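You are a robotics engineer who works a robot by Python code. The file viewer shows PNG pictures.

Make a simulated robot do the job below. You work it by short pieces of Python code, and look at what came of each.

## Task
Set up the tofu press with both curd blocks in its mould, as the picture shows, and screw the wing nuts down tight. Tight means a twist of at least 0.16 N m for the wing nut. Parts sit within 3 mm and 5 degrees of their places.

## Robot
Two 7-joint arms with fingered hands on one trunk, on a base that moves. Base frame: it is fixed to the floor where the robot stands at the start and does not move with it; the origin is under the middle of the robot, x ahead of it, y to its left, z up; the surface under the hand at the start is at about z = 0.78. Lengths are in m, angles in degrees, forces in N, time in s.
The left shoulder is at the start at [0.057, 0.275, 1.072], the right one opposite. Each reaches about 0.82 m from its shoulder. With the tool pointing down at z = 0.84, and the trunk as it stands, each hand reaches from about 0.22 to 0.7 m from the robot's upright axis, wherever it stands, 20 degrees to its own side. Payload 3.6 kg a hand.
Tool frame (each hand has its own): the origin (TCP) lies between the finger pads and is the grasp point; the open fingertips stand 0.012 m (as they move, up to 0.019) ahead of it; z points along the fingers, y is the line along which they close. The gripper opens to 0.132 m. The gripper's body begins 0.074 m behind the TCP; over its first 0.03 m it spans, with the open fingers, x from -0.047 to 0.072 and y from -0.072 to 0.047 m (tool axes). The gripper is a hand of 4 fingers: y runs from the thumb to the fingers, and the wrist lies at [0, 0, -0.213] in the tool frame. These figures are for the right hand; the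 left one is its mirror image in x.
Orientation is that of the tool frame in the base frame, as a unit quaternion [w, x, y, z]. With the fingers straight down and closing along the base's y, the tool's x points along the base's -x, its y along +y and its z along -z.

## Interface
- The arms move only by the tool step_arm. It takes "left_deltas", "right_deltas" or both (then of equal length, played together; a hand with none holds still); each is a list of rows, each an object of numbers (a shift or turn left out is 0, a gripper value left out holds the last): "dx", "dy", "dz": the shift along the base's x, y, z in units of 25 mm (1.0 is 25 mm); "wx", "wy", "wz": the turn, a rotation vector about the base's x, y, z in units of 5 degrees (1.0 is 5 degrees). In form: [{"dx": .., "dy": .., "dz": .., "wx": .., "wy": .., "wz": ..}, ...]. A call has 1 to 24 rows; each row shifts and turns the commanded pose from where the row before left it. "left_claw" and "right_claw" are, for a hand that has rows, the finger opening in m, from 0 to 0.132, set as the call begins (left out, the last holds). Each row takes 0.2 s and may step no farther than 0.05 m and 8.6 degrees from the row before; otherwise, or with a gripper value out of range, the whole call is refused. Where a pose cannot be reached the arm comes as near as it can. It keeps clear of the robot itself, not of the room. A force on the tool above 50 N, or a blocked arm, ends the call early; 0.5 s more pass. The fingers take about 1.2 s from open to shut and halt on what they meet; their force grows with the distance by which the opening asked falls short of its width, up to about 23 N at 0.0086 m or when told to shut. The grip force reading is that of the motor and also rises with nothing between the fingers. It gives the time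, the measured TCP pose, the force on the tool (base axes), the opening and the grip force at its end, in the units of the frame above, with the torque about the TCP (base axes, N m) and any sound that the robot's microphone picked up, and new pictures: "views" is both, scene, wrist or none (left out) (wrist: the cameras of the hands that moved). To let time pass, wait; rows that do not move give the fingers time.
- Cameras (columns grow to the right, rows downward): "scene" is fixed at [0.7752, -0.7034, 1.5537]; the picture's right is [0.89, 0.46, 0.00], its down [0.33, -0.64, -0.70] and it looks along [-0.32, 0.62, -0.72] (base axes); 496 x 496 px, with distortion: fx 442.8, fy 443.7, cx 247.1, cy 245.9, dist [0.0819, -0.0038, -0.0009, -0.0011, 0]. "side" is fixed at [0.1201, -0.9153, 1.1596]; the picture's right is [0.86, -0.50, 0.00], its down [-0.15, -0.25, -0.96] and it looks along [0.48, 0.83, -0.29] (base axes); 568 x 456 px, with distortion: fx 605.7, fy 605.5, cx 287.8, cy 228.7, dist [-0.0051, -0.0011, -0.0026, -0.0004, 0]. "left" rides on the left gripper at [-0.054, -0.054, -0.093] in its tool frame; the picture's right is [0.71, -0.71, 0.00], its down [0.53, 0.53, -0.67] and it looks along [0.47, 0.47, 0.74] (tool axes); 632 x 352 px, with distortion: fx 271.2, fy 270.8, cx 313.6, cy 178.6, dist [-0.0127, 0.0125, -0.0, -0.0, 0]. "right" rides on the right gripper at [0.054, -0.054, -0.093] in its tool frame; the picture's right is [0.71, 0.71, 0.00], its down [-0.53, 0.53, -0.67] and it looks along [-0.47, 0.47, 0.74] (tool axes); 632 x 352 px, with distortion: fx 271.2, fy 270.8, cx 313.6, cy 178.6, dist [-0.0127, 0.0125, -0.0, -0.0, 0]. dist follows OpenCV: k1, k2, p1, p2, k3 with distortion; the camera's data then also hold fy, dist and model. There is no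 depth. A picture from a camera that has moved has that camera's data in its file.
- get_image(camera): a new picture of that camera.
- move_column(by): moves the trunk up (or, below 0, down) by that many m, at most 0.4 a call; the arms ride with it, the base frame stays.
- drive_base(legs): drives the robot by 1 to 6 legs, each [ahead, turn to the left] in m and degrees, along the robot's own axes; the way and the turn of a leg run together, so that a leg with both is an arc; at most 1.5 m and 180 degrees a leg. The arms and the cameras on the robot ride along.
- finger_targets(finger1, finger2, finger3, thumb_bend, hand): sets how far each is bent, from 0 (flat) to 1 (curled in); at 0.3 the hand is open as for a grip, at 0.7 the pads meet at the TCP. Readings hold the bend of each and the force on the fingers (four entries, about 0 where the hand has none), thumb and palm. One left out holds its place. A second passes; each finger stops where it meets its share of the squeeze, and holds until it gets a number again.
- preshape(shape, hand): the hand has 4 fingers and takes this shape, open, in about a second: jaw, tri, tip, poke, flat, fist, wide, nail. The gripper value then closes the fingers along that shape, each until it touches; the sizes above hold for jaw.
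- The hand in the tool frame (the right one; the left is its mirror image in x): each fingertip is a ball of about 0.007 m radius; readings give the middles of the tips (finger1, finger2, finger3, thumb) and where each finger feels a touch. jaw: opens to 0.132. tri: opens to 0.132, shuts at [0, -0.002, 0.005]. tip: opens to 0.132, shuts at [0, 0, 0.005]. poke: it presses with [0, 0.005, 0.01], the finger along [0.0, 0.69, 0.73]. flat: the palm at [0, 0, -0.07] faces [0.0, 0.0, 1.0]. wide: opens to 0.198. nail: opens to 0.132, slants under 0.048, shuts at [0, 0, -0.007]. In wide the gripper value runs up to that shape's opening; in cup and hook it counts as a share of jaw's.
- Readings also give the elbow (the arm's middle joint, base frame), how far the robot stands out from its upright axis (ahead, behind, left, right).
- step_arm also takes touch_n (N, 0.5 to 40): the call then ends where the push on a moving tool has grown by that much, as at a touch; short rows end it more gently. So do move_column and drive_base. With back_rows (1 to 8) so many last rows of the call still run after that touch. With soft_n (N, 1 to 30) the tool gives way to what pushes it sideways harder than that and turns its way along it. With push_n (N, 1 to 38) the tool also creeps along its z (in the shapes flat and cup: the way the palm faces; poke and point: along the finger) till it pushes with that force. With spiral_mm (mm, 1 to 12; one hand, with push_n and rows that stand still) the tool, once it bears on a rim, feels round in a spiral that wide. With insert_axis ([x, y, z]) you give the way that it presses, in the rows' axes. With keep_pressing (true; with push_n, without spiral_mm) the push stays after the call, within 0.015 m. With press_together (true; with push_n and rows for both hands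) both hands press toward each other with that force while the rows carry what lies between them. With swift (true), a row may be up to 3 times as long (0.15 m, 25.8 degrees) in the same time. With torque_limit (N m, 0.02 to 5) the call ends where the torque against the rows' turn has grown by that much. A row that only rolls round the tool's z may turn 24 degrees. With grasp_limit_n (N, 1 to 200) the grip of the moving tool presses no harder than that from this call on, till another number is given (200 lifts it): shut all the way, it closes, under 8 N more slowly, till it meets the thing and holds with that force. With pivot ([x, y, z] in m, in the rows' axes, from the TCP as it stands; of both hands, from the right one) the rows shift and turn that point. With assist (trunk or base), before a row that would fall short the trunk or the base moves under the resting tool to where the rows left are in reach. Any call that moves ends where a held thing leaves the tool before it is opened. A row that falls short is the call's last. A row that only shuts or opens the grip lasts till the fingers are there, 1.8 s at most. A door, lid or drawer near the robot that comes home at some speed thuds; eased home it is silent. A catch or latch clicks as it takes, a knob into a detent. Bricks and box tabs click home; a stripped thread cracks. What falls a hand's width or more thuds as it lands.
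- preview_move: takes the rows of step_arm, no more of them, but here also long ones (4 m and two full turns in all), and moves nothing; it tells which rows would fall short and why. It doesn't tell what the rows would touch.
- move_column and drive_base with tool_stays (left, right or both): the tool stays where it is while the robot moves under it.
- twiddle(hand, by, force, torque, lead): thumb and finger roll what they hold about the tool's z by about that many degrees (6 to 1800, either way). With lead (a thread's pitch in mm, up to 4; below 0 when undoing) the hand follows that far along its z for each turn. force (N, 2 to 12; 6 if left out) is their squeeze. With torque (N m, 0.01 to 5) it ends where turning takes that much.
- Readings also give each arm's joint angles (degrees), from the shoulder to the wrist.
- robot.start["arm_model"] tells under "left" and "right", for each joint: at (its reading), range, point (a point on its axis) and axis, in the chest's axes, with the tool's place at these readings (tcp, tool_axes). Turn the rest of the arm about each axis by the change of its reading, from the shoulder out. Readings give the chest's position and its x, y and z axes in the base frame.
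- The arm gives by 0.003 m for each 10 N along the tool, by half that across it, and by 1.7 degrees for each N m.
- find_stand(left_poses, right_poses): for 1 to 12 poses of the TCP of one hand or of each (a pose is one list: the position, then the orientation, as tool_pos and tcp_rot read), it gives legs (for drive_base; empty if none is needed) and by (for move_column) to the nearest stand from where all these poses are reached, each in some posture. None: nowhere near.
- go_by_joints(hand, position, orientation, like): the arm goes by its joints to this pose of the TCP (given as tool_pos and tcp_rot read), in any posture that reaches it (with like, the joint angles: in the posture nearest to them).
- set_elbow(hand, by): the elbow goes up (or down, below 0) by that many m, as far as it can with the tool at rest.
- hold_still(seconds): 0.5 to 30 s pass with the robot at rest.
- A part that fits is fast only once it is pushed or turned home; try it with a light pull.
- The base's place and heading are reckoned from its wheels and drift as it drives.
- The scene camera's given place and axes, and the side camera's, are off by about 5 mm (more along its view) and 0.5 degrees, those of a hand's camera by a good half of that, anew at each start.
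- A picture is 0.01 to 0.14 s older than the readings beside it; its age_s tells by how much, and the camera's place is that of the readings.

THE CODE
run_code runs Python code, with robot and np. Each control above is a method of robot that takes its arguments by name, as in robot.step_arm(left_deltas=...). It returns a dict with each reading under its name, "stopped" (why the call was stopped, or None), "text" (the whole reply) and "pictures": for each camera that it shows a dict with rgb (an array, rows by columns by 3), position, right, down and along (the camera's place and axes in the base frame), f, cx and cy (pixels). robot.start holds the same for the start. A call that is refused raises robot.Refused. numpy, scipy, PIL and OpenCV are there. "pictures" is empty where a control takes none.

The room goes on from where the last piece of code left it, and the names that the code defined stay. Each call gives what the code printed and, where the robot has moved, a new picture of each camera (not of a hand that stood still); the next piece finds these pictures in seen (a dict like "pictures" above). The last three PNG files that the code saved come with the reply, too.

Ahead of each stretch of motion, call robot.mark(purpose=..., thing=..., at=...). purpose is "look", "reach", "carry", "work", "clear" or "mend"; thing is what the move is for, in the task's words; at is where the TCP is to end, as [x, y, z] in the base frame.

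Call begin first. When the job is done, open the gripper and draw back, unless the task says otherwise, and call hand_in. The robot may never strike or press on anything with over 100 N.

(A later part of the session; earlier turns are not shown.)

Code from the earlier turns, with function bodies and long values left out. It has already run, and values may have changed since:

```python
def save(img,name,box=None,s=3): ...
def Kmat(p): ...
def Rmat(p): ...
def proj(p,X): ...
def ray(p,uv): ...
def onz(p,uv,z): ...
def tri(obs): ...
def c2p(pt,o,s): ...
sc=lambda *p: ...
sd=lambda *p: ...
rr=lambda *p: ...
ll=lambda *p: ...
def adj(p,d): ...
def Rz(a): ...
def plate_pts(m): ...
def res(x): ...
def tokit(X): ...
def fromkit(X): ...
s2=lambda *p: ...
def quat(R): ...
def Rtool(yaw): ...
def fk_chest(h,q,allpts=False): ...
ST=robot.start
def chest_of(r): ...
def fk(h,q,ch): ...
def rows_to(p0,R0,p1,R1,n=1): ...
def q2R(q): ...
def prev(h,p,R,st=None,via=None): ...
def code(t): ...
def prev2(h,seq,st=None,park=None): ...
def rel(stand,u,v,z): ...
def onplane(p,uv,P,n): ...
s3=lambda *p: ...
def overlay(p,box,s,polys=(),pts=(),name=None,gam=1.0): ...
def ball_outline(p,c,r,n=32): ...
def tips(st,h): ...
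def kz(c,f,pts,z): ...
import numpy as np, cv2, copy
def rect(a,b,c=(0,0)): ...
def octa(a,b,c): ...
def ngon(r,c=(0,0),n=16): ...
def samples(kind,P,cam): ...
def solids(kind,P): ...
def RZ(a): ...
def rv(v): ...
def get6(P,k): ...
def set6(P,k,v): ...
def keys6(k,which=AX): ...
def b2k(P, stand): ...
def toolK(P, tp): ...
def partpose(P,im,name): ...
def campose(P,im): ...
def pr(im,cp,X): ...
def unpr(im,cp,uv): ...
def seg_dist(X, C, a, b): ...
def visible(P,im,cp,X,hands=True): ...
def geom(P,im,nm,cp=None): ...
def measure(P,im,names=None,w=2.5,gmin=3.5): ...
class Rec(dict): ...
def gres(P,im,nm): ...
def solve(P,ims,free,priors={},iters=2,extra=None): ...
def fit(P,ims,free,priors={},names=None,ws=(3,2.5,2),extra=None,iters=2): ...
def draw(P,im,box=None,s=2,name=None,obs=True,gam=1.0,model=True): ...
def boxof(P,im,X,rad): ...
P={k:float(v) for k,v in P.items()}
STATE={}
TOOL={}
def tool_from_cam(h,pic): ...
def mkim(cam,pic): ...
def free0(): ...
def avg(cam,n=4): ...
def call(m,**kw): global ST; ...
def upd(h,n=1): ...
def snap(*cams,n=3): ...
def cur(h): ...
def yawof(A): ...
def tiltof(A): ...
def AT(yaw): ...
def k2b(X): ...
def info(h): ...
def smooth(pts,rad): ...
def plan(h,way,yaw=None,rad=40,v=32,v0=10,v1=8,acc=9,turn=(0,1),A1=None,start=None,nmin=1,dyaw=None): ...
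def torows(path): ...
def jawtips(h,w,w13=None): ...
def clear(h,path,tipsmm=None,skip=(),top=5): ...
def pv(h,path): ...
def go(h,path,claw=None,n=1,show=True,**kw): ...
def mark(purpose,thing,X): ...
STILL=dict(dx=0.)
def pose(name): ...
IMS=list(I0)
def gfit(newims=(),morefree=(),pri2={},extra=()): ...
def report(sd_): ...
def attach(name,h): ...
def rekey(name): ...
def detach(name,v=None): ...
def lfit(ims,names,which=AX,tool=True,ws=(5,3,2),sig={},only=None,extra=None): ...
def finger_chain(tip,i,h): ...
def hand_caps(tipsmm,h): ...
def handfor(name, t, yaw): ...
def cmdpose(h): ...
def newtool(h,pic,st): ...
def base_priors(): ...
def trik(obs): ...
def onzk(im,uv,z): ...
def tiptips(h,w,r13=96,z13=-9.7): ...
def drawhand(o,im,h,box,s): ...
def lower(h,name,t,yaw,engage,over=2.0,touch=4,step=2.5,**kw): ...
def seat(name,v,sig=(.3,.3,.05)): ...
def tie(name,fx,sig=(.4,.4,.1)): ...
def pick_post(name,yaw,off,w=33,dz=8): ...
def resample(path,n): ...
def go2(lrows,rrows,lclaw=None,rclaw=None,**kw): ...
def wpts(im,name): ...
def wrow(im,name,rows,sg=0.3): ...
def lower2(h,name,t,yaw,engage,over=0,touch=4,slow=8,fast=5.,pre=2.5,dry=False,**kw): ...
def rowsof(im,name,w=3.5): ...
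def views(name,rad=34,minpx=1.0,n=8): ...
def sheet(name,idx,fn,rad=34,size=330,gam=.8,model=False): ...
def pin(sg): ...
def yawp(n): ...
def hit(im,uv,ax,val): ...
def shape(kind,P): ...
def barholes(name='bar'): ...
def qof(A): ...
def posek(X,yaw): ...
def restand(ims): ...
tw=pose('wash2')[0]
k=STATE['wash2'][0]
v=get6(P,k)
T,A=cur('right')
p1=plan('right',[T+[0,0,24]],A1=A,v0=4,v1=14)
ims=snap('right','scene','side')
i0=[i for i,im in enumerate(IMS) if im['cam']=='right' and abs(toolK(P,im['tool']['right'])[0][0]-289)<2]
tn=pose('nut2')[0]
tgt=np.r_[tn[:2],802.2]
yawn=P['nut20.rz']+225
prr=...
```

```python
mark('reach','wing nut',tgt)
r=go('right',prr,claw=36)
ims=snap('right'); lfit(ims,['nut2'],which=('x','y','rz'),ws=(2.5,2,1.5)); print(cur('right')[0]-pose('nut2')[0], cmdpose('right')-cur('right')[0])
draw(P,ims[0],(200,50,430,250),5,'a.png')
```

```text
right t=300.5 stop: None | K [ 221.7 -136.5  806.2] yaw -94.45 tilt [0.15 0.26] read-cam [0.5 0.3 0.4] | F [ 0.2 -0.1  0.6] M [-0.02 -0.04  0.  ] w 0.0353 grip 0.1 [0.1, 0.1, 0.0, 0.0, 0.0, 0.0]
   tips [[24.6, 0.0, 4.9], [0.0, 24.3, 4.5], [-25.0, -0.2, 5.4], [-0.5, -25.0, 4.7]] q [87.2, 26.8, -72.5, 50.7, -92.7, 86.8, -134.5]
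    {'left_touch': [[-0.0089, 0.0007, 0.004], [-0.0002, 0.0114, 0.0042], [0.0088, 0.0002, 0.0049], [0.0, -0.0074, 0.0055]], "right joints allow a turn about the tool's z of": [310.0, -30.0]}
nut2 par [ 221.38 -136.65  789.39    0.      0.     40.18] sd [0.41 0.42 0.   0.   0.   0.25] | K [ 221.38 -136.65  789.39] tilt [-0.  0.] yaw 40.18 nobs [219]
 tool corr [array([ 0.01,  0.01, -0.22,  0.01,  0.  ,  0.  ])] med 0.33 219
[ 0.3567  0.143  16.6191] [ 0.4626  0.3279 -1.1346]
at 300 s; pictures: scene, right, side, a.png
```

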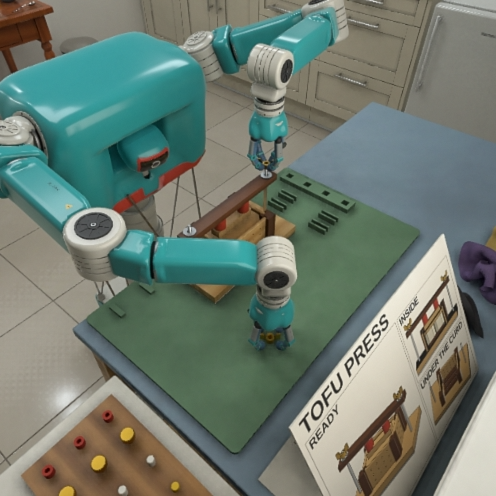

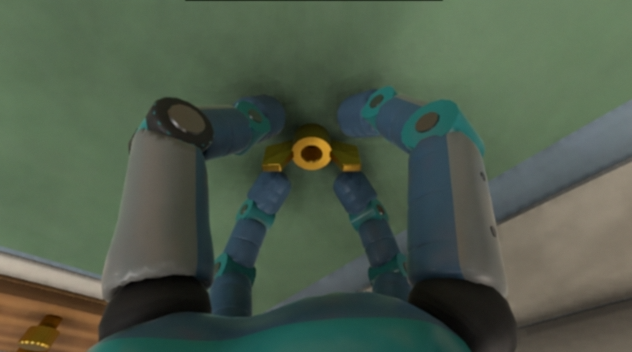

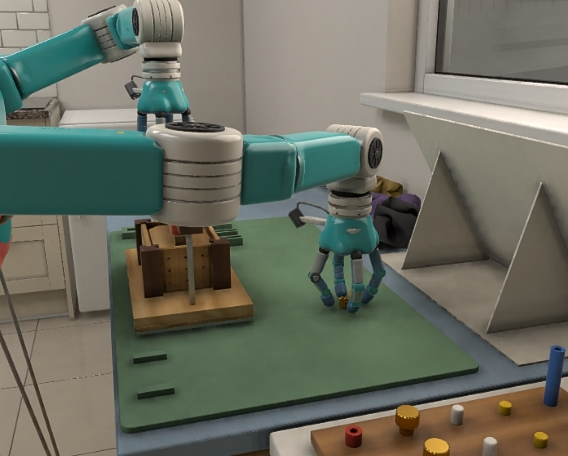

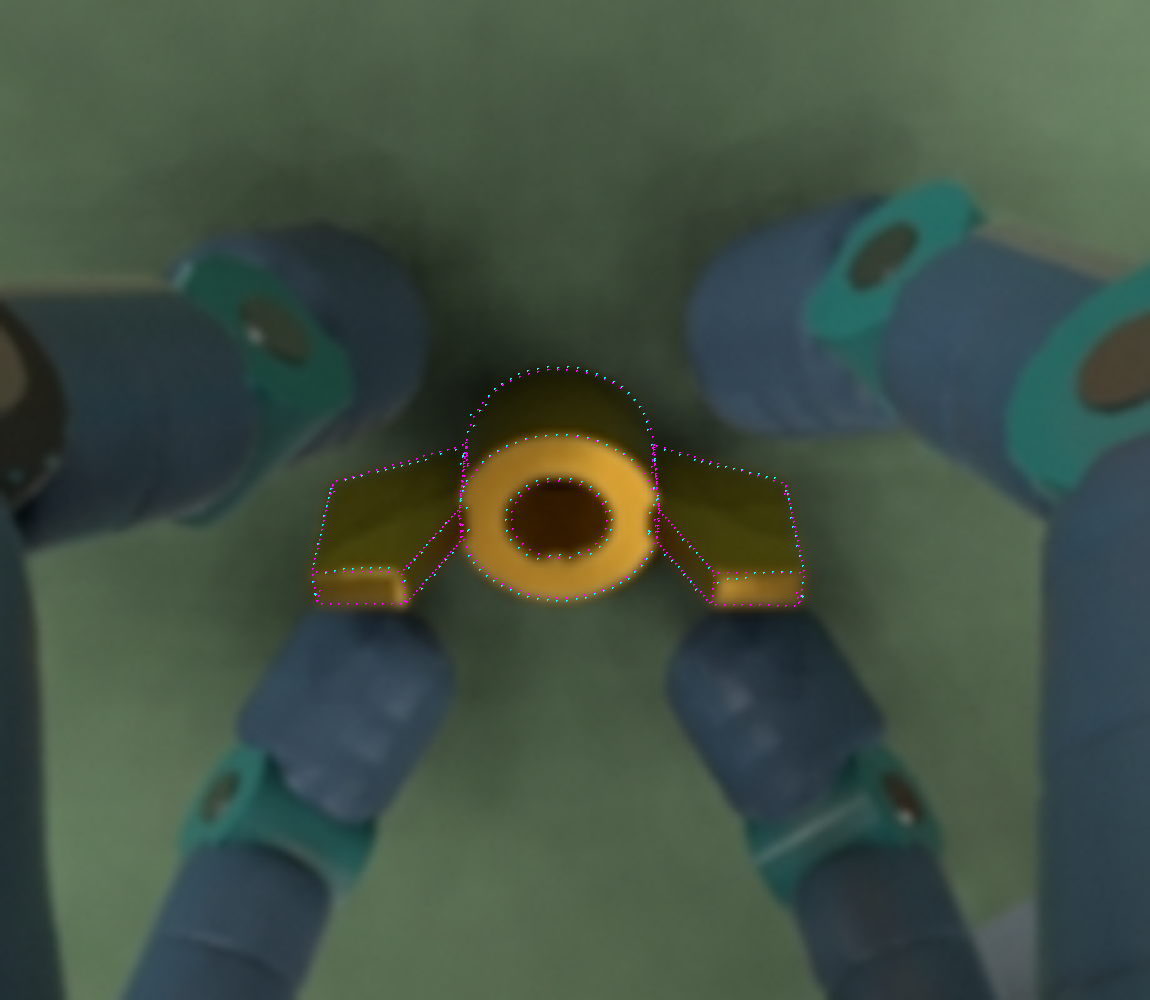

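```python
T,A=cur('right'); tn=pose('nut2')[0]
r=go('right',[(T,A),(np.r_[tn[:2],802.5],AT(-94.7))],show=False); print(cur('right')[0],ST['right_wrist_force'])
r=go('right',[STILL],claw=0,grasp_limit_n=12)
k=attach('nut2','right'); tp=TOOL['right']['tips']; v=get6(P,k); v[:5]=[-tp[[0,2],0].mean()*.6,tp[[1,3],1].mean()*.6,v[2]+1.4,0,0]; set6(P,k,v); print(v)
gr=snap('right'); lfit(gr,['nut2'],which=('x','y','z','rz'),ws=(2,1.5,1.2,1.0),sig={'rz':2,'z':.7})
draw(P,gr[0],(250,115,380,200),9,'b.png',gam=.7)
T,A=cur('right'); Th,Ah=handfor('nut2',np.array([0,-122,959.1+7]),335+get6(P,k)[5]); print(Th,yawof(Ah))
prr=plan('right',[T+[0,0,70],np.array([110,-128,975]),np.array([20,-122,992]),Th],A1=Ah,rad=[50,60,22],v=32,v0=4,v1=5,turn=(0.06,0.95))
c=clear('right',prr,top=5); pv('right',prr)
```

```text
[ 220.6722 -136.0922  801.9916] [-0.1, -0.9, 0.5]
right t=302.9 stop: None | K [ 220.7 -136.3  802. ] yaw -94.57 tilt [ 0.07 -0.42] read-cam [ 0.1 -0.4 -0.4] | F [-0.8 -0.1 -0.8] M [-0.01 -0.    0.02] w 0.0134 grip 12.3 [10.4, 10.7, 10.3, 0.1, 10.5, 0.0]
   tips [[13.3, 0.1, 4.7], [-0.4, 13.1, 3.9], [-13.0, 0.3, 5.3], [-0.8, -12.0, 5.1]] q [86.8, 27.2, -72.7, 52.0, -93.2, 86.0, -133.7]
    {'left_mean force': [0.0, 0.07, -0.25], 'left_touch': [[-0.0091, 0.0007, 0.0053], [-0.0004, 0.0107, 0.0038], [0.0088, 0.0012, 0.0037], [0.0002, -0.0065, 0.0048]], 'right_mean force': [0.02, 0.07, 0.14], 'right_touch': [[0.0084, -0.0012, 0.0042], [0.0007, 0.0092, 0.0047], [-0.0095, 0.0005, 0.005], [-0.0008, -0.0075, 0.0051]], "right joints allow a turn about the tool's z of": [310.0, -30.0]}
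[ -0.09     0.33   -11.2284   0.       0.     134.7502]
nut2 par [ -0.59   0.06 -11.37   0.     0.   134.49] sd [0.21 0.22 0.36 0.   0.   0.32] | K [ 220.85 -135.7   790.65] tilt [ 0.07 -0.42] yaw 39.92 nobs [75]
 tool corr [array([-0.,  0.,  0., -0., -0., -0.])] med 0.54 75
[   0.5055 -122.3068  977.4651] -25.000000000000014
  rows 13 clearance: [(1.2, 'mat'), (9.2, 'plate9', 'nut2', 'row 13.0'), (22.7, 'wash2', 'nut2', 'row 13.0'), (25.5, 'bar', 'nut2', 'row 13.0'), (68.6, 'red2', 'f2', 'row 13.0')]
  preview: every row is in reach
at 303 s; pictures: scene, right, side, b.png
```

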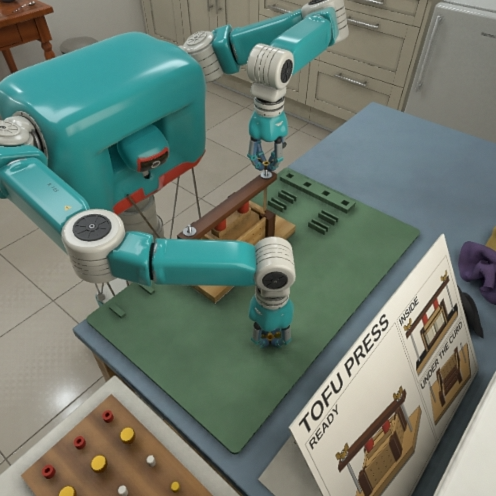

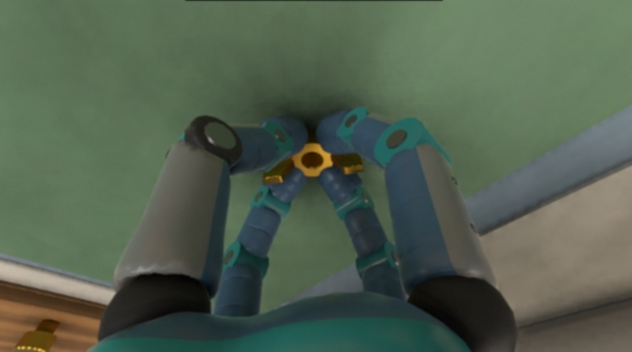

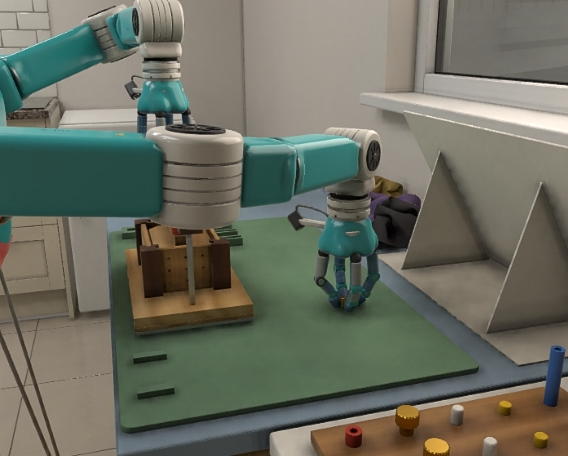

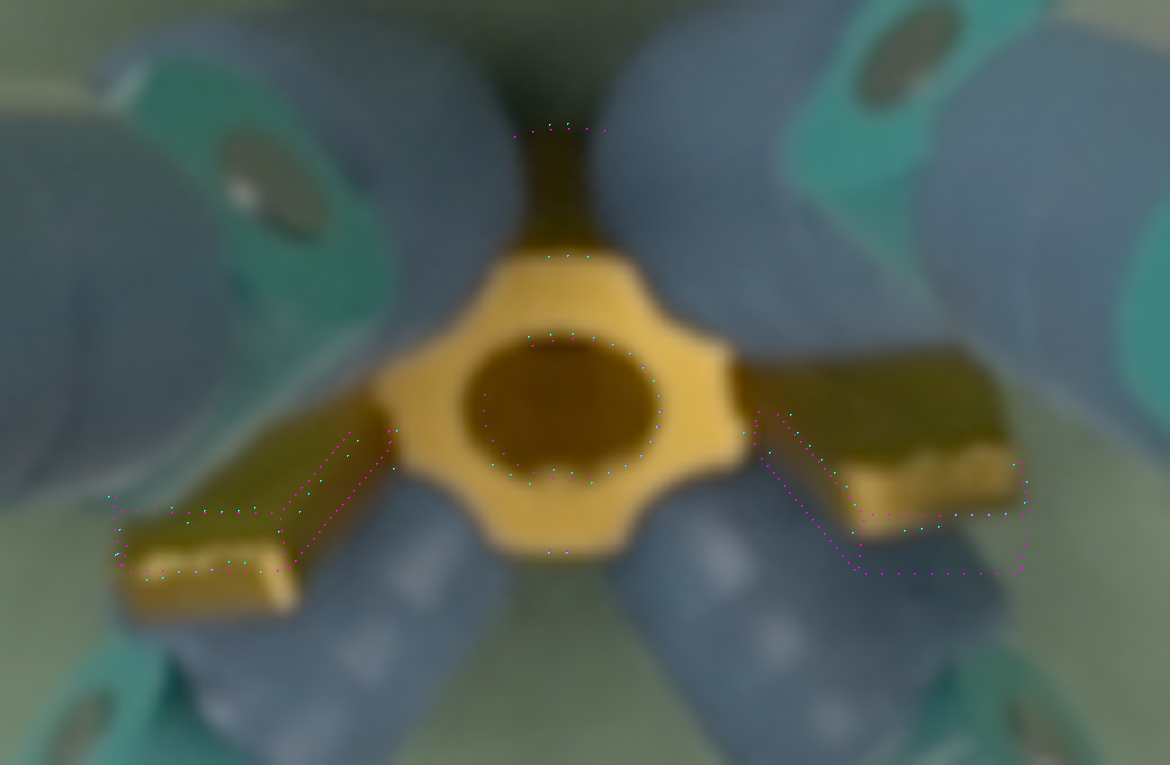

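```python
k=STATE['nut2'][0]; best=[]
for rz in (143.5,125.5):
    set6(P,k,[-0.3,0.3,-11.3,0,0,rz]); lfit(gr,['nut2'],ws=(2,1.5,1.2,1.0),sig={'rz':3,'z':.7,'rx':3,'ry':3},tool=False)
    res_=gres(P,gr[0],'nut2'); best.append((np.mean(np.minimum(res_**2,4)),get6(P,k)))
print(best); set6(P,k,min(best,key=lambda b:b[0])[1])
draw(P,gr[0],(250,115,380,200),9,'b.png',gam=.7)
```

```text
nut2 par [ -0.08   0.24 -11.4    1.96  -1.23 144.32] sd [0.38 0.29 0.35 0.94 1.03 1.02] | K [ 220.98 -136.22  790.62] tilt [-1.31 -2.28] yaw 49.76 nobs [82]
nut2 par [  0.05  -0.3  -11.24  -1.32  -3.4  128.38] sd [0.32 0.45 0.48 1.16 1.01 1.27] | K [ 220.44 -136.3   790.77] tilt [-3.21  1.17] yaw 33.75 nobs [59]
[(np.float64(0.5952751259819373), array([ -0.0765,   0.237 , -11.3953,   1.9599,  -1.2305, 144.3169])), (np.float64(0.872541906547237), array([  0.0467,  -0.2952, -11.2383,  -1.3222,  -3.4035, 128.3786]))]
at 303 s; pictures: b.png
```

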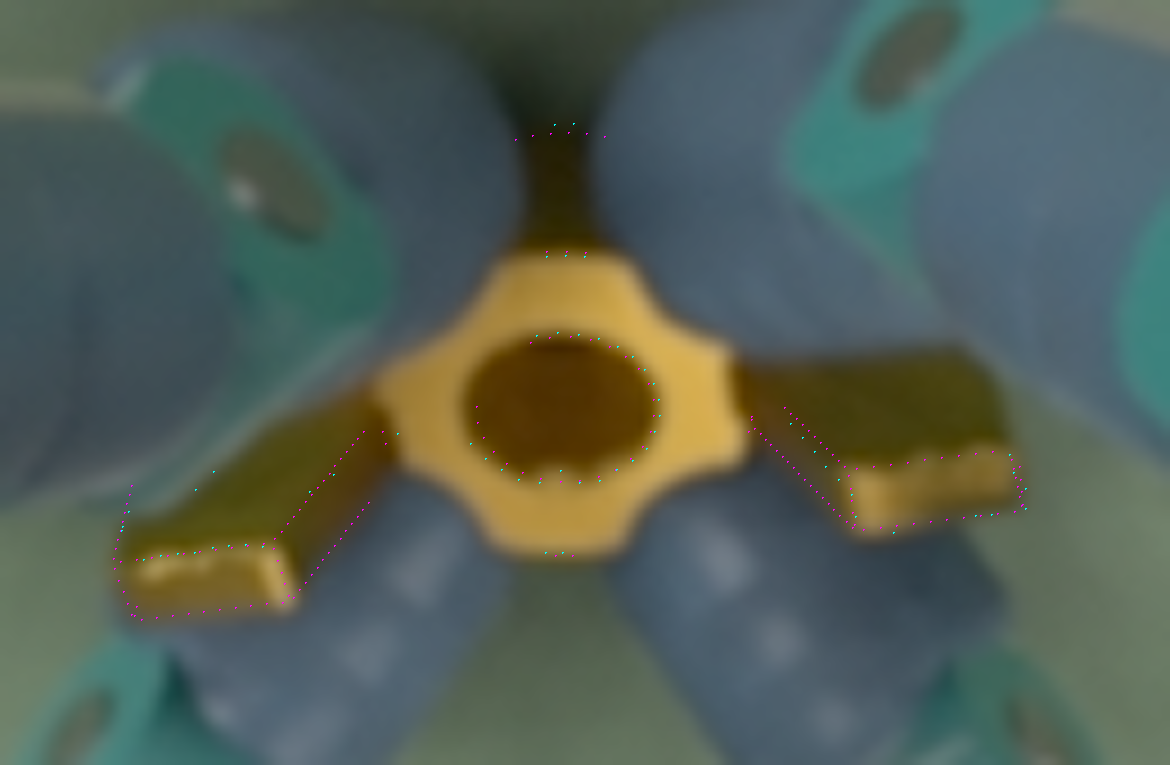

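```python
v=get6(P,k); v[3:5]=0; v[5]=142.5; set6(P,k,v); lfit(gr,['nut2'],which=('x','y','z','rz'),ws=(1.5,1.2,1.0),sig={'rz':2,'z':.7},tool=False)
T,A=cur('right'); Th,Ah=handfor('nut2',np.array([0,-122,959.1+6.5]),335+get6(P,k)[5]); print(Th,yawof(Ah))
prr=plan('right',[T+[0,0,70],np.array([110,-128,975]),np.array([20,-122,992]),Th],A1=Ah,rad=[50,60,22],v=32,v0=4,v1=5,turn=(0.06,0.95))
mark('carry','wing nut',np.array([0,-122,968]))
r=go('right',prr)
rekey('nut2'); rekey('nut1'); ims=snap('right','left','scene','side'); info('left')
lfit(ims,['nut1','nut2'],which=('x','y','z','rz'),ws=(1.5,1.2,1.0),sig={'rz':2,'z':.5})
draw(P,ims[0],(200,30,430,230),5,'a.png',gam=.8);draw(P,ims[3],boxof(P,ims[3],np.array([0,-122,965.]),40),14,'c.png',gam=.7)
print(cmdpose('left')-cur('left')[0],cmdpose('right')-cur('right')[0])
```

```text
nut2 par [ -0.61  -0.22 -10.82   0.     0.   141.41] sd [0.22 0.21 0.37 0.   0.   0.4 ] | K [ 220.57 -135.65  791.19] tilt [ 0.07 -0.42] yaw 46.85 nobs [72]
[   0.6471 -122.0622  976.4194] -24.999999999999957
right t=306.0 stop: None | K [   0.8 -122.2  977.1] yaw -24.94 tilt [-0.18  0.37] read-cam [ 0.6 -0.   0.2] | F [-0.7  0.3 -1.3] M [ 0.05 -0.03  0.01] w 0.0135 grip 12.0 [10.2, 10.3, 10.1, 0.1, 10.4, 0.0]
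   tips [[13.3, 0.1, 4.7], [-0.4, 13.1, 3.9], [-11.6, 0.8, 5.2], [-0.8, -12.0, 5.1]] q [95.1, 48.2, -58.0, 111.9, -74.5, 102.6, -158.2]
    {'left_touch': [[-0.0092, 0.0009, 0.0052], [0.0, 0.0107, 0.0037], [0.0086, 0.0006, 0.0037], [0.0003, -0.0075, 0.005]], 'right_touch': [[0.0088, -0.0017, 0.0055], [0.0017, 0.0092, 0.0051], [-0.0086, 0.0006, 0.0048], [-0.0012, -0.008, 0.0053]], "right joints allow a turn about the tool's z of": [360.0, -10.0]}
left t=306.0 stop: None | K [ -1.8 122.5 976.6] yaw 165.09 tilt [0.02 0.02] read-cam [-0.5  0.8  0.4] | F [ 0.4  0.2 -0.9] M [ 0.    0.   -0.02] w 0.014 grip 11.6 [10.7, 14.0, 11.4, 0.0, 6.5, 0.1]
   tips [[-13.7, 0.5, 4.8], [0.0, 14.0, 4.5], [12.5, 0.0, 4.0], [0.3, -12.0, 5.0]] q [106.7, 53.6, -73.2, 113.0, -68.5, 90.8, 157.7]
    {'left_touch': [[-0.0092, 0.0009, 0.0052], [0.0, 0.0107, 0.0037], [0.0086, 0.0006, 0.0037], [0.0003, -0.0075, 0.005]], 'right_touch': [[0.0088, -0.0017, 0.0055], [0.0017, 0.0092, 0.0051], [-0.0086, 0.0006, 0.0048], [-0.0012, -0.008, 0.0053]], "right joints allow a turn about the tool's z of": [360.0, -10.0]}
nut1 par [  0.17   1.13 -11.33   0.     0.    45.56] sd [0.15 0.17 0.28 0.   0.   0.34] | K [ -0.38 121.36 964.57] tilt [ 0.05 -0.05] yaw -149.37 nobs [0, 76, 2, 0]
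nut2 par [ -0.59  -0.3  -10.96   0.     0.   146.21] sd [0.13 0.13 0.2  0.   0.   0.25] | K [   1.17 -121.03  965.45] tilt [-0.14  0.41] yaw 121.19 nobs [68, 0, 0, 5]
 tool corr [array([ 1.15,  1.21, -0.67,  0.04,  0.05, -0.08]), array([ 1.89, -0.11, -0.73,  0.02, -0.07, -0.03])] med 0.23 1726
[-0.5519 -0.0082  1.1818] [-0.6163 -1.5893 -0.4354]
at 306 s; pictures: scene, right, side, a.png, c.png
```

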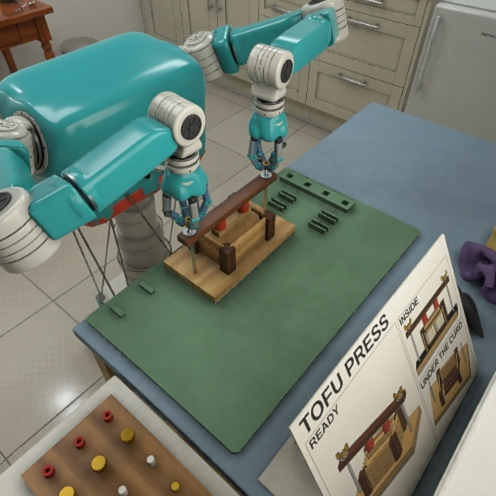

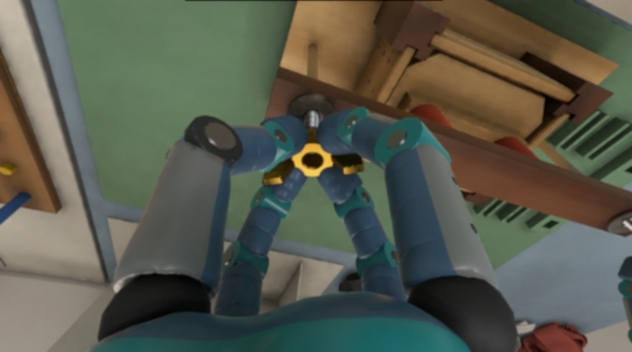

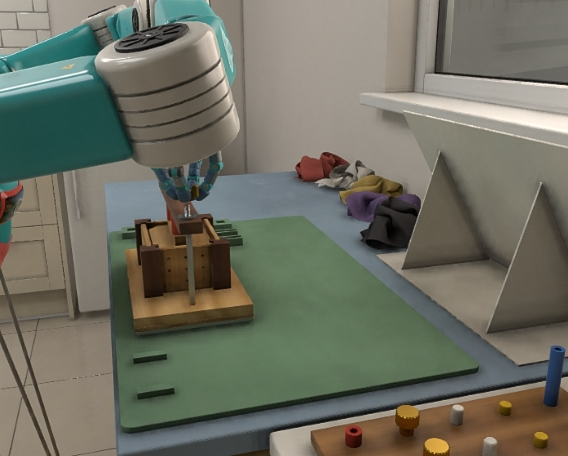

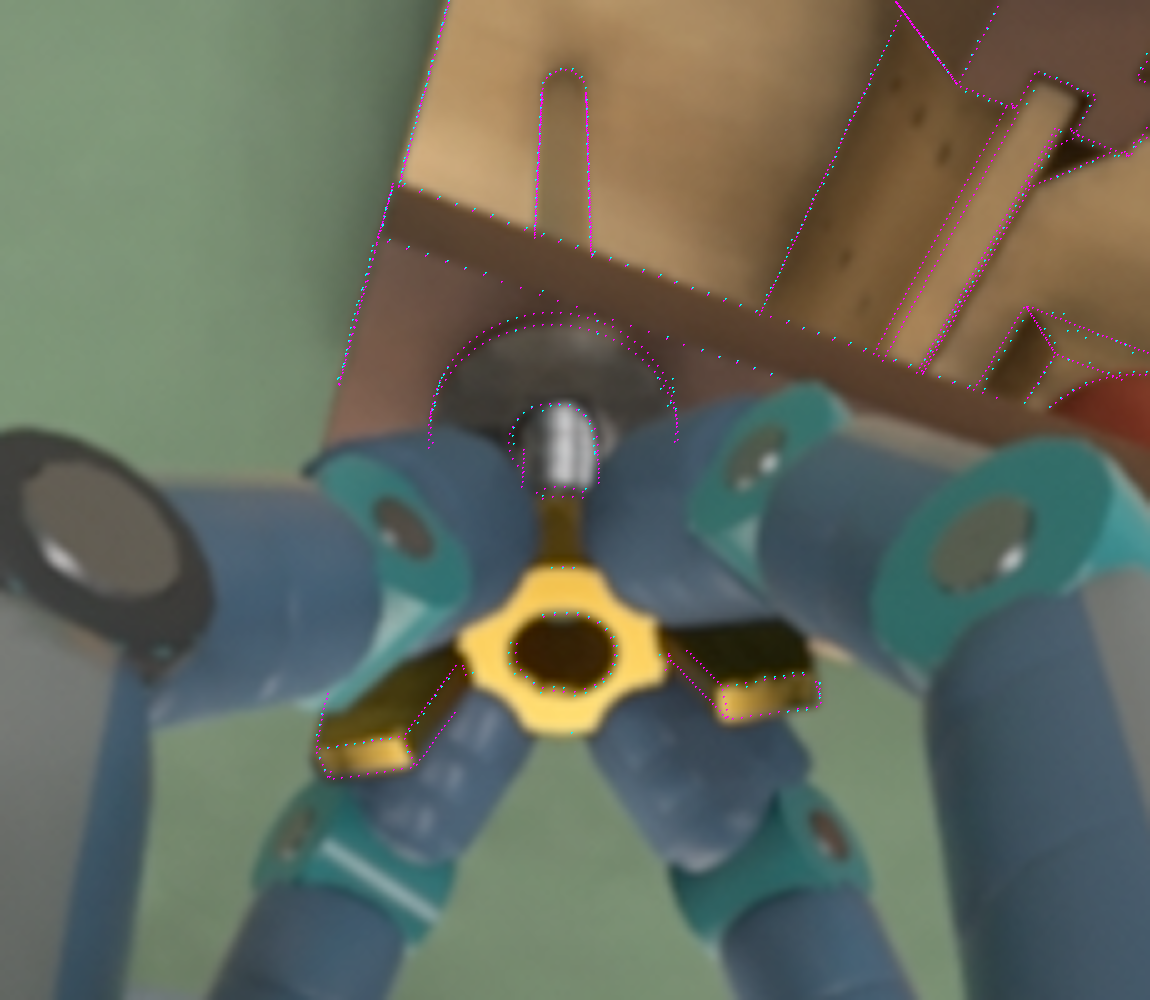

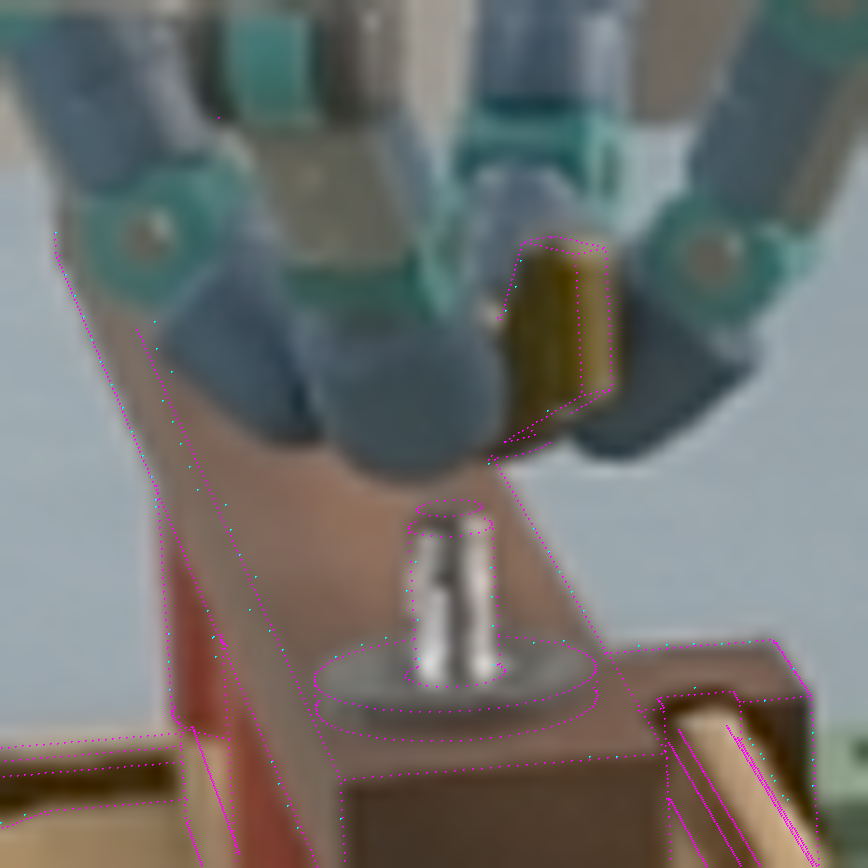

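```python
mark('work','wing nut',np.array([0,122,967]))
T,A=cur('left'); T2,A2=handfor('nut1',np.array([0.1,122.1,961.3]),yawp('nut1'))
path=[(T,A),(np.r_[T2[:2],(T[2]+T2[2])/2],A2),(T2,A2)]+[(T2-[0,0,1.2*k],A2) for k in range(1,9)]
r=go('left',path,touch_n=2.5)
rekey('nut1'); il=snap('left','scene'); lfit(il,['nut1'],which=('x','y','z','rz'),ws=(1.5,1.2,1.0),sig={'rz':2,'z':.5})
print(cmdpose('left')-cur('left')[0])
draw(P,il[0],(240,80,390,210),7,'a.png',gam=.8);draw(P,il[1],boxof(P,il[1],np.array([0,122,960.]),50),14,'c.png',gam=.7)
```

```text
left t=308.5 stop: None | K [ -0.2 122.4 964. ] yaw 165.11 tilt [0.01 0.05] read-cam [-0.1 -0.   0.6] | F [-0.6 -0.5 -0.5] M [-0.    0.02 -0.01] w 0.0145 grip 12.3 [10.6, 14.3, 10.6, 0.1, 6.9, 0.1]
   tips [[-11.7, -0.5, 3.6], [0.0, 14.0, 4.5], [12.5, 0.0, 4.0], [-1.3, -10.6, 5.5]] q [105.5, 53.5, -73.9, 113.8, -69.9, 89.7, 158.0]
    {'left_touch': [[-0.0094, 0.001, 0.0038], [0.0001, 0.0102, 0.0038], [0.0086, 0.0009, 0.0042], [-0.0002, -0.0073, 0.0053]], 'right_touch': [[0.0093, -0.0014, 0.0048], [0.001, 0.0094, 0.0044], [-0.0086, 0.0007, 0.0045], [-0.001, -0.0079, 0.0047]], "left joints allow a turn about the tool's z of": [330.0, -20.0]}
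nut1 par [ -0.5    1.28 -11.64   0.     0.    43.87] sd [0.2  0.22 0.34 0.   0.   0.39] | K [  1.14 121.76 952.07] tilt [0.06 0.05] yaw -151.07 nobs [51, 1]
 tool corr [array([ 1.19,  0.69, -0.3 ,  0.04,  0.01, -0.04])] med 0.23 525
[-0.4364  0.1753  0.4369]
at 308 s; pictures: scene, left, side, a.png, c.png
```

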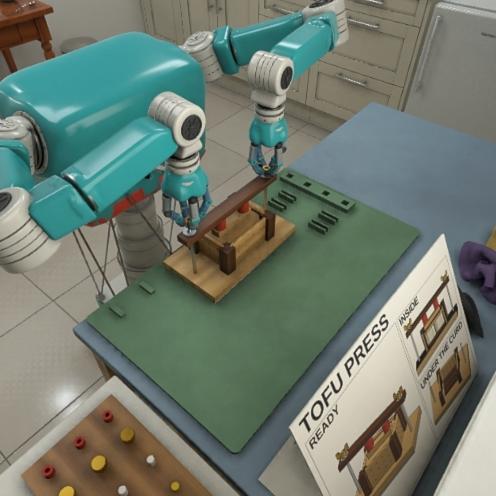

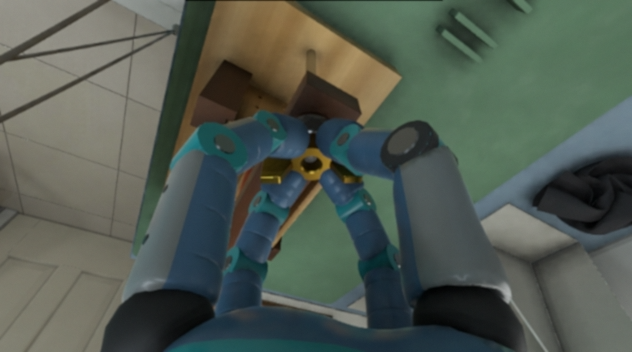

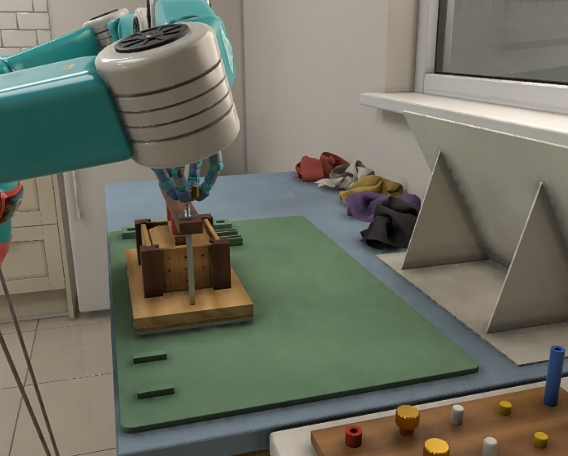

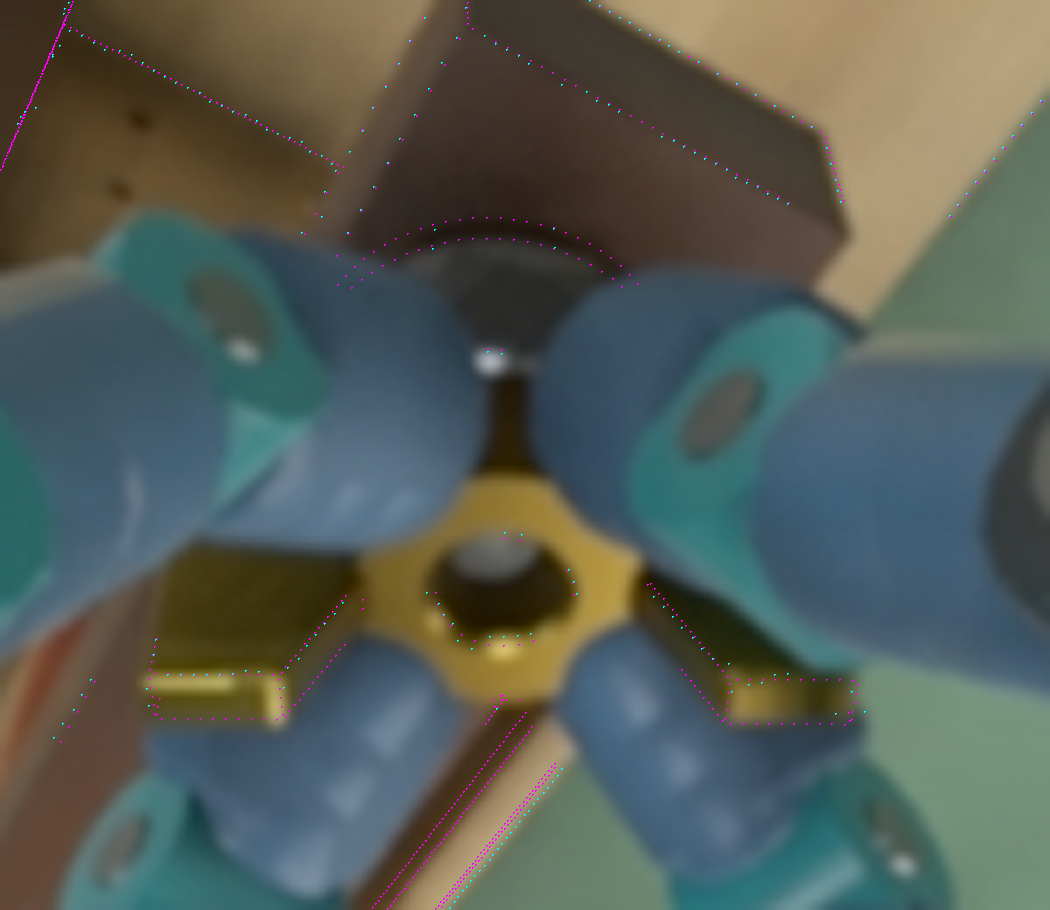

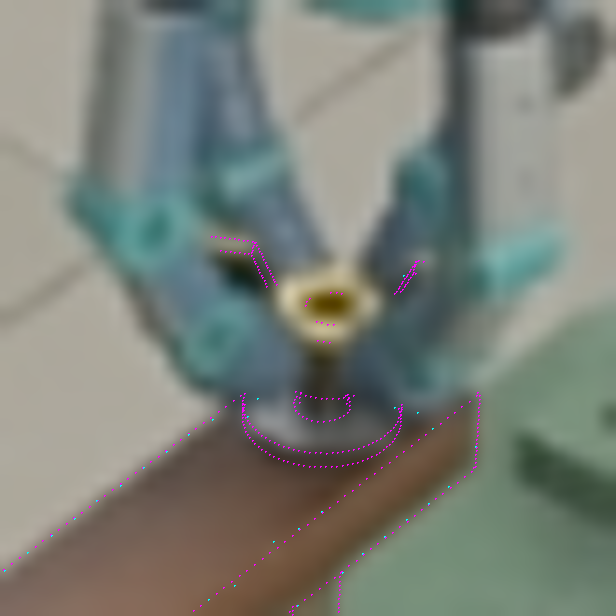

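```python
T,A=cur('left')
path=[(T,A),(T+[-0.7,0.1,-1.0],A)]+[(T+[-0.7,0.1,-1.0-1.0*k],A) for k in range(1,9)]
r=go('left',path,touch_n=2.5)
rekey('nut1'); il=snap('left','scene'); lfit(il,['nut1'],which=('x','y','z','rz'),ws=(1.5,1.2,1.0),sig={'rz':2,'z':.5})
print(cmdpose('left')-cur('left')[0]); print({k:v for k,v in r.items() if 'sound' in k or 'hear' in k})
draw(P,il[0],(240,80,390,210),7,'a.png',gam=.8);draw(P,il[1],boxof(P,il[1],np.array([0,122,960.]),50),14,'c.png',gam=.7)
```

```text
left t=310.1 stop: stopped in row 5 (left hand): the force on the tool changed by as much as was asked; the commanded pose now lies on the row's line, as far along as the tool got | K [ -0.4 122.4 962. ] yaw 165.10 tilt [0.01 0.02] read-cam [ 0.  -0.2  0.6] | F [ 0.6 -0.7  0.4] M [ 0.03 -0.01  0.01] w 0.0142 grip 12.0 [9.3, 14.5, 11.5, 0.0, 7.5, 0.1]
   tips [[-11.7, -0.5, 3.6], [0.6, 14.7, 4.0], [12.5, 0.0, 4.0], [0.6, -11.5, 4.2]] q [105.2, 53.6, -74.0, 114.3, -70.2, 89.4, 158.2]
    {'left_touch': [[-0.0088, 0.0025, 0.0041], [-0.0001, 0.0102, 0.0044], [0.0086, 0.0011, 0.0042], [0.0005, -0.007, 0.0044]], 'right_touch': [[0.009, -0.001, 0.0056], [0.0007, 0.0096, 0.0052], [-0.0089, 0.0007, 0.005], [-0.0009, -0.0072, 0.0052]], "left joints allow a turn about the tool's z of": [330.0, -20.0], 'stopped in row 5 (left hand)': "the force on the tool changed by as much as was asked; the commanded pose now lies on the row's line, as far along as the tool got"}
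nut1 par [ -0.64   1.73 -12.04   0.     0.    43.99] sd [0.19 0.2  0.31 0.   0.   0.35] | K [  0.41 121.6  949.44] tilt [0.05 0.05] yaw -150.94 nobs [55, 1]
 tool corr [array([ 0.6 ,  1.  , -0.51,  0.04,  0.02, -0.04])] med 0.22 527
[-1.2149 -0.4984 -0.5291]
{}
at 310 s; pictures: scene, side, a.png, c.png
```

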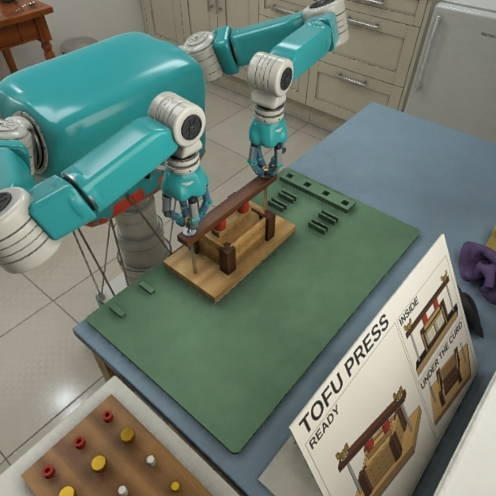

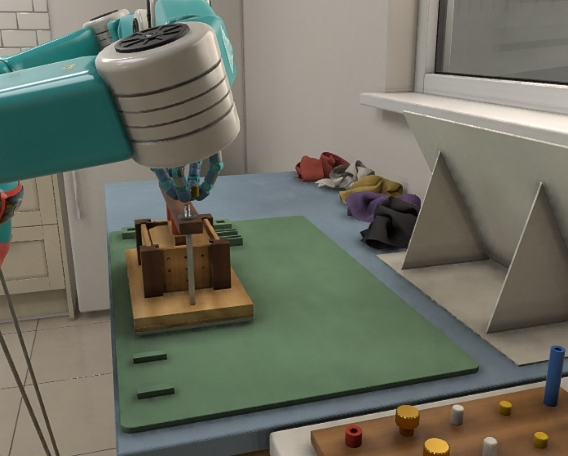

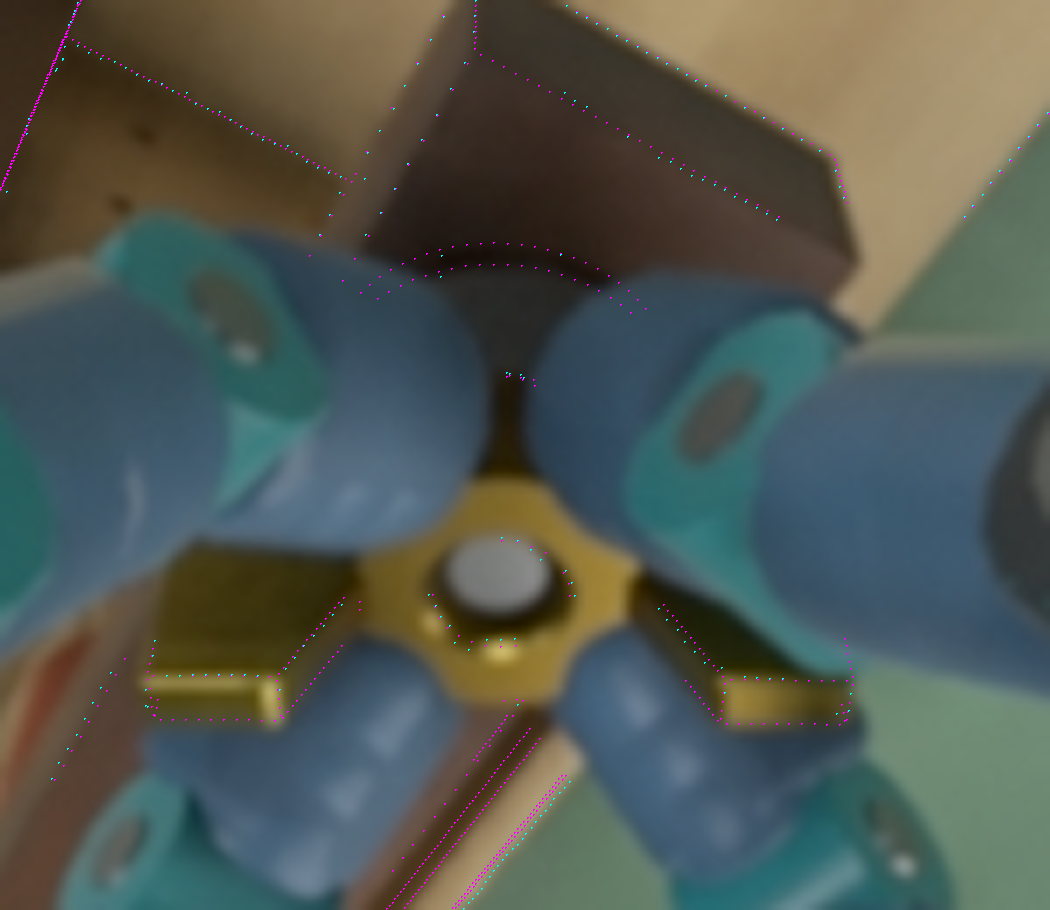

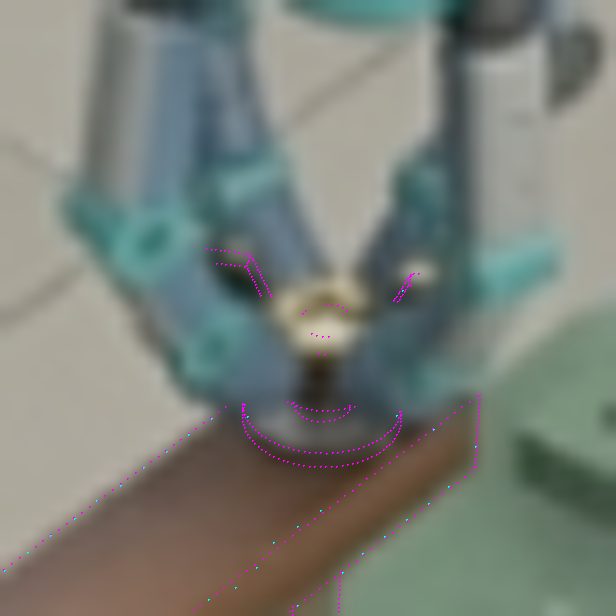

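```python
mark('work','wing nut',np.array([0,-122,961]))
T,A=cur('right'); t=pose('nut2')[0]; d=np.r_[-t[0]+0.1,-122-t[1]+0.15,0]; A2=AT(yawof(A))
zs=[-2.2,-4.4,-6.4,-8.4,-10.4,-12.4,-14,-15,-16,-17,-18,-19]
path=[(T,A)]+[(T+d+[0,0,z],A2) for z in zs]
r=go('right',path,touch_n=2.5)
rekey('nut2'); ir=snap('right','side'); lfit(ir,['nut2'],which=('x','y','z','rz'),ws=(1.5,1.2,1.0),sig={'rz':2,'z':.5})
print(cmdpose('right')-cur('right')[0])
draw(P,ir[0],(240,80,390,210),7,'a.png',gam=.8);draw(P,ir[1],boxof(P,ir[1],np.array([0,-122,955.]),40),14,'c.png',gam=.7)
```

```text
right t=312.4 stop: stopped in row 9 (right hand): the force on the tool changed by as much as was asked; the commanded pose now lies on the row's line, as far along as the tool got | K [   0.2 -123.   961.1] yaw -25.01 tilt [ 0.09 -0.02] read-cam [0.  0.8 0.3] | F [-1.9 -2.1  1.8] M [ 0.01  0.   -0.01] w 0.0142 grip 12.3 [11.7, 9.8, 11.1, 0.1, 11.3, 0.1]
   tips [[13.3, 0.1, 4.7], [0.0, 13.0, 3.7], [-11.6, 0.8, 5.2], [-0.8, -12.0, 5.1]] q [93.3, 48.4, -58.6, 113.6, -76.4, 101.2, -157.7]
    {'left_touch': [[-0.0078, 0.0026, 0.0051], [-0.0003, 0.0114, 0.004], [0.0092, 0.0007, 0.0036], [-0.0002, -0.0068, 0.0034]], 'right_touch': [[0.0088, -0.0009, 0.0053], [0.0008, 0.0092, 0.0046], [-0.0075, 0.0008, 0.0046], [-0.0014, -0.0074, 0.0046]], "right joints allow a turn about the tool's z of": [340.0, -10.0], 'stopped in row 9 (right hand)': "the force on the tool changed by as much as was asked; the commanded pose now lies on the row's line, as far along as the tool got"}
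nut2 par [ -0.74  -0.44 -10.63   0.     0.   147.1 ] sd [0.14 0.13 0.22 0.   0.   0.25] | K [  -0.54 -122.11  950.55] tilt [0.15 0.09] yaw 122.09 nobs [73, 4]
 tool corr [array([ 0.17,  0.9 ,  0.1 ,  0.06,  0.1 , -0.01])] med 0.20 1156
[ 0.1672 -1.2867 -0.2601]
at 312 s; pictures: scene, right, side, a.png, c.png
```

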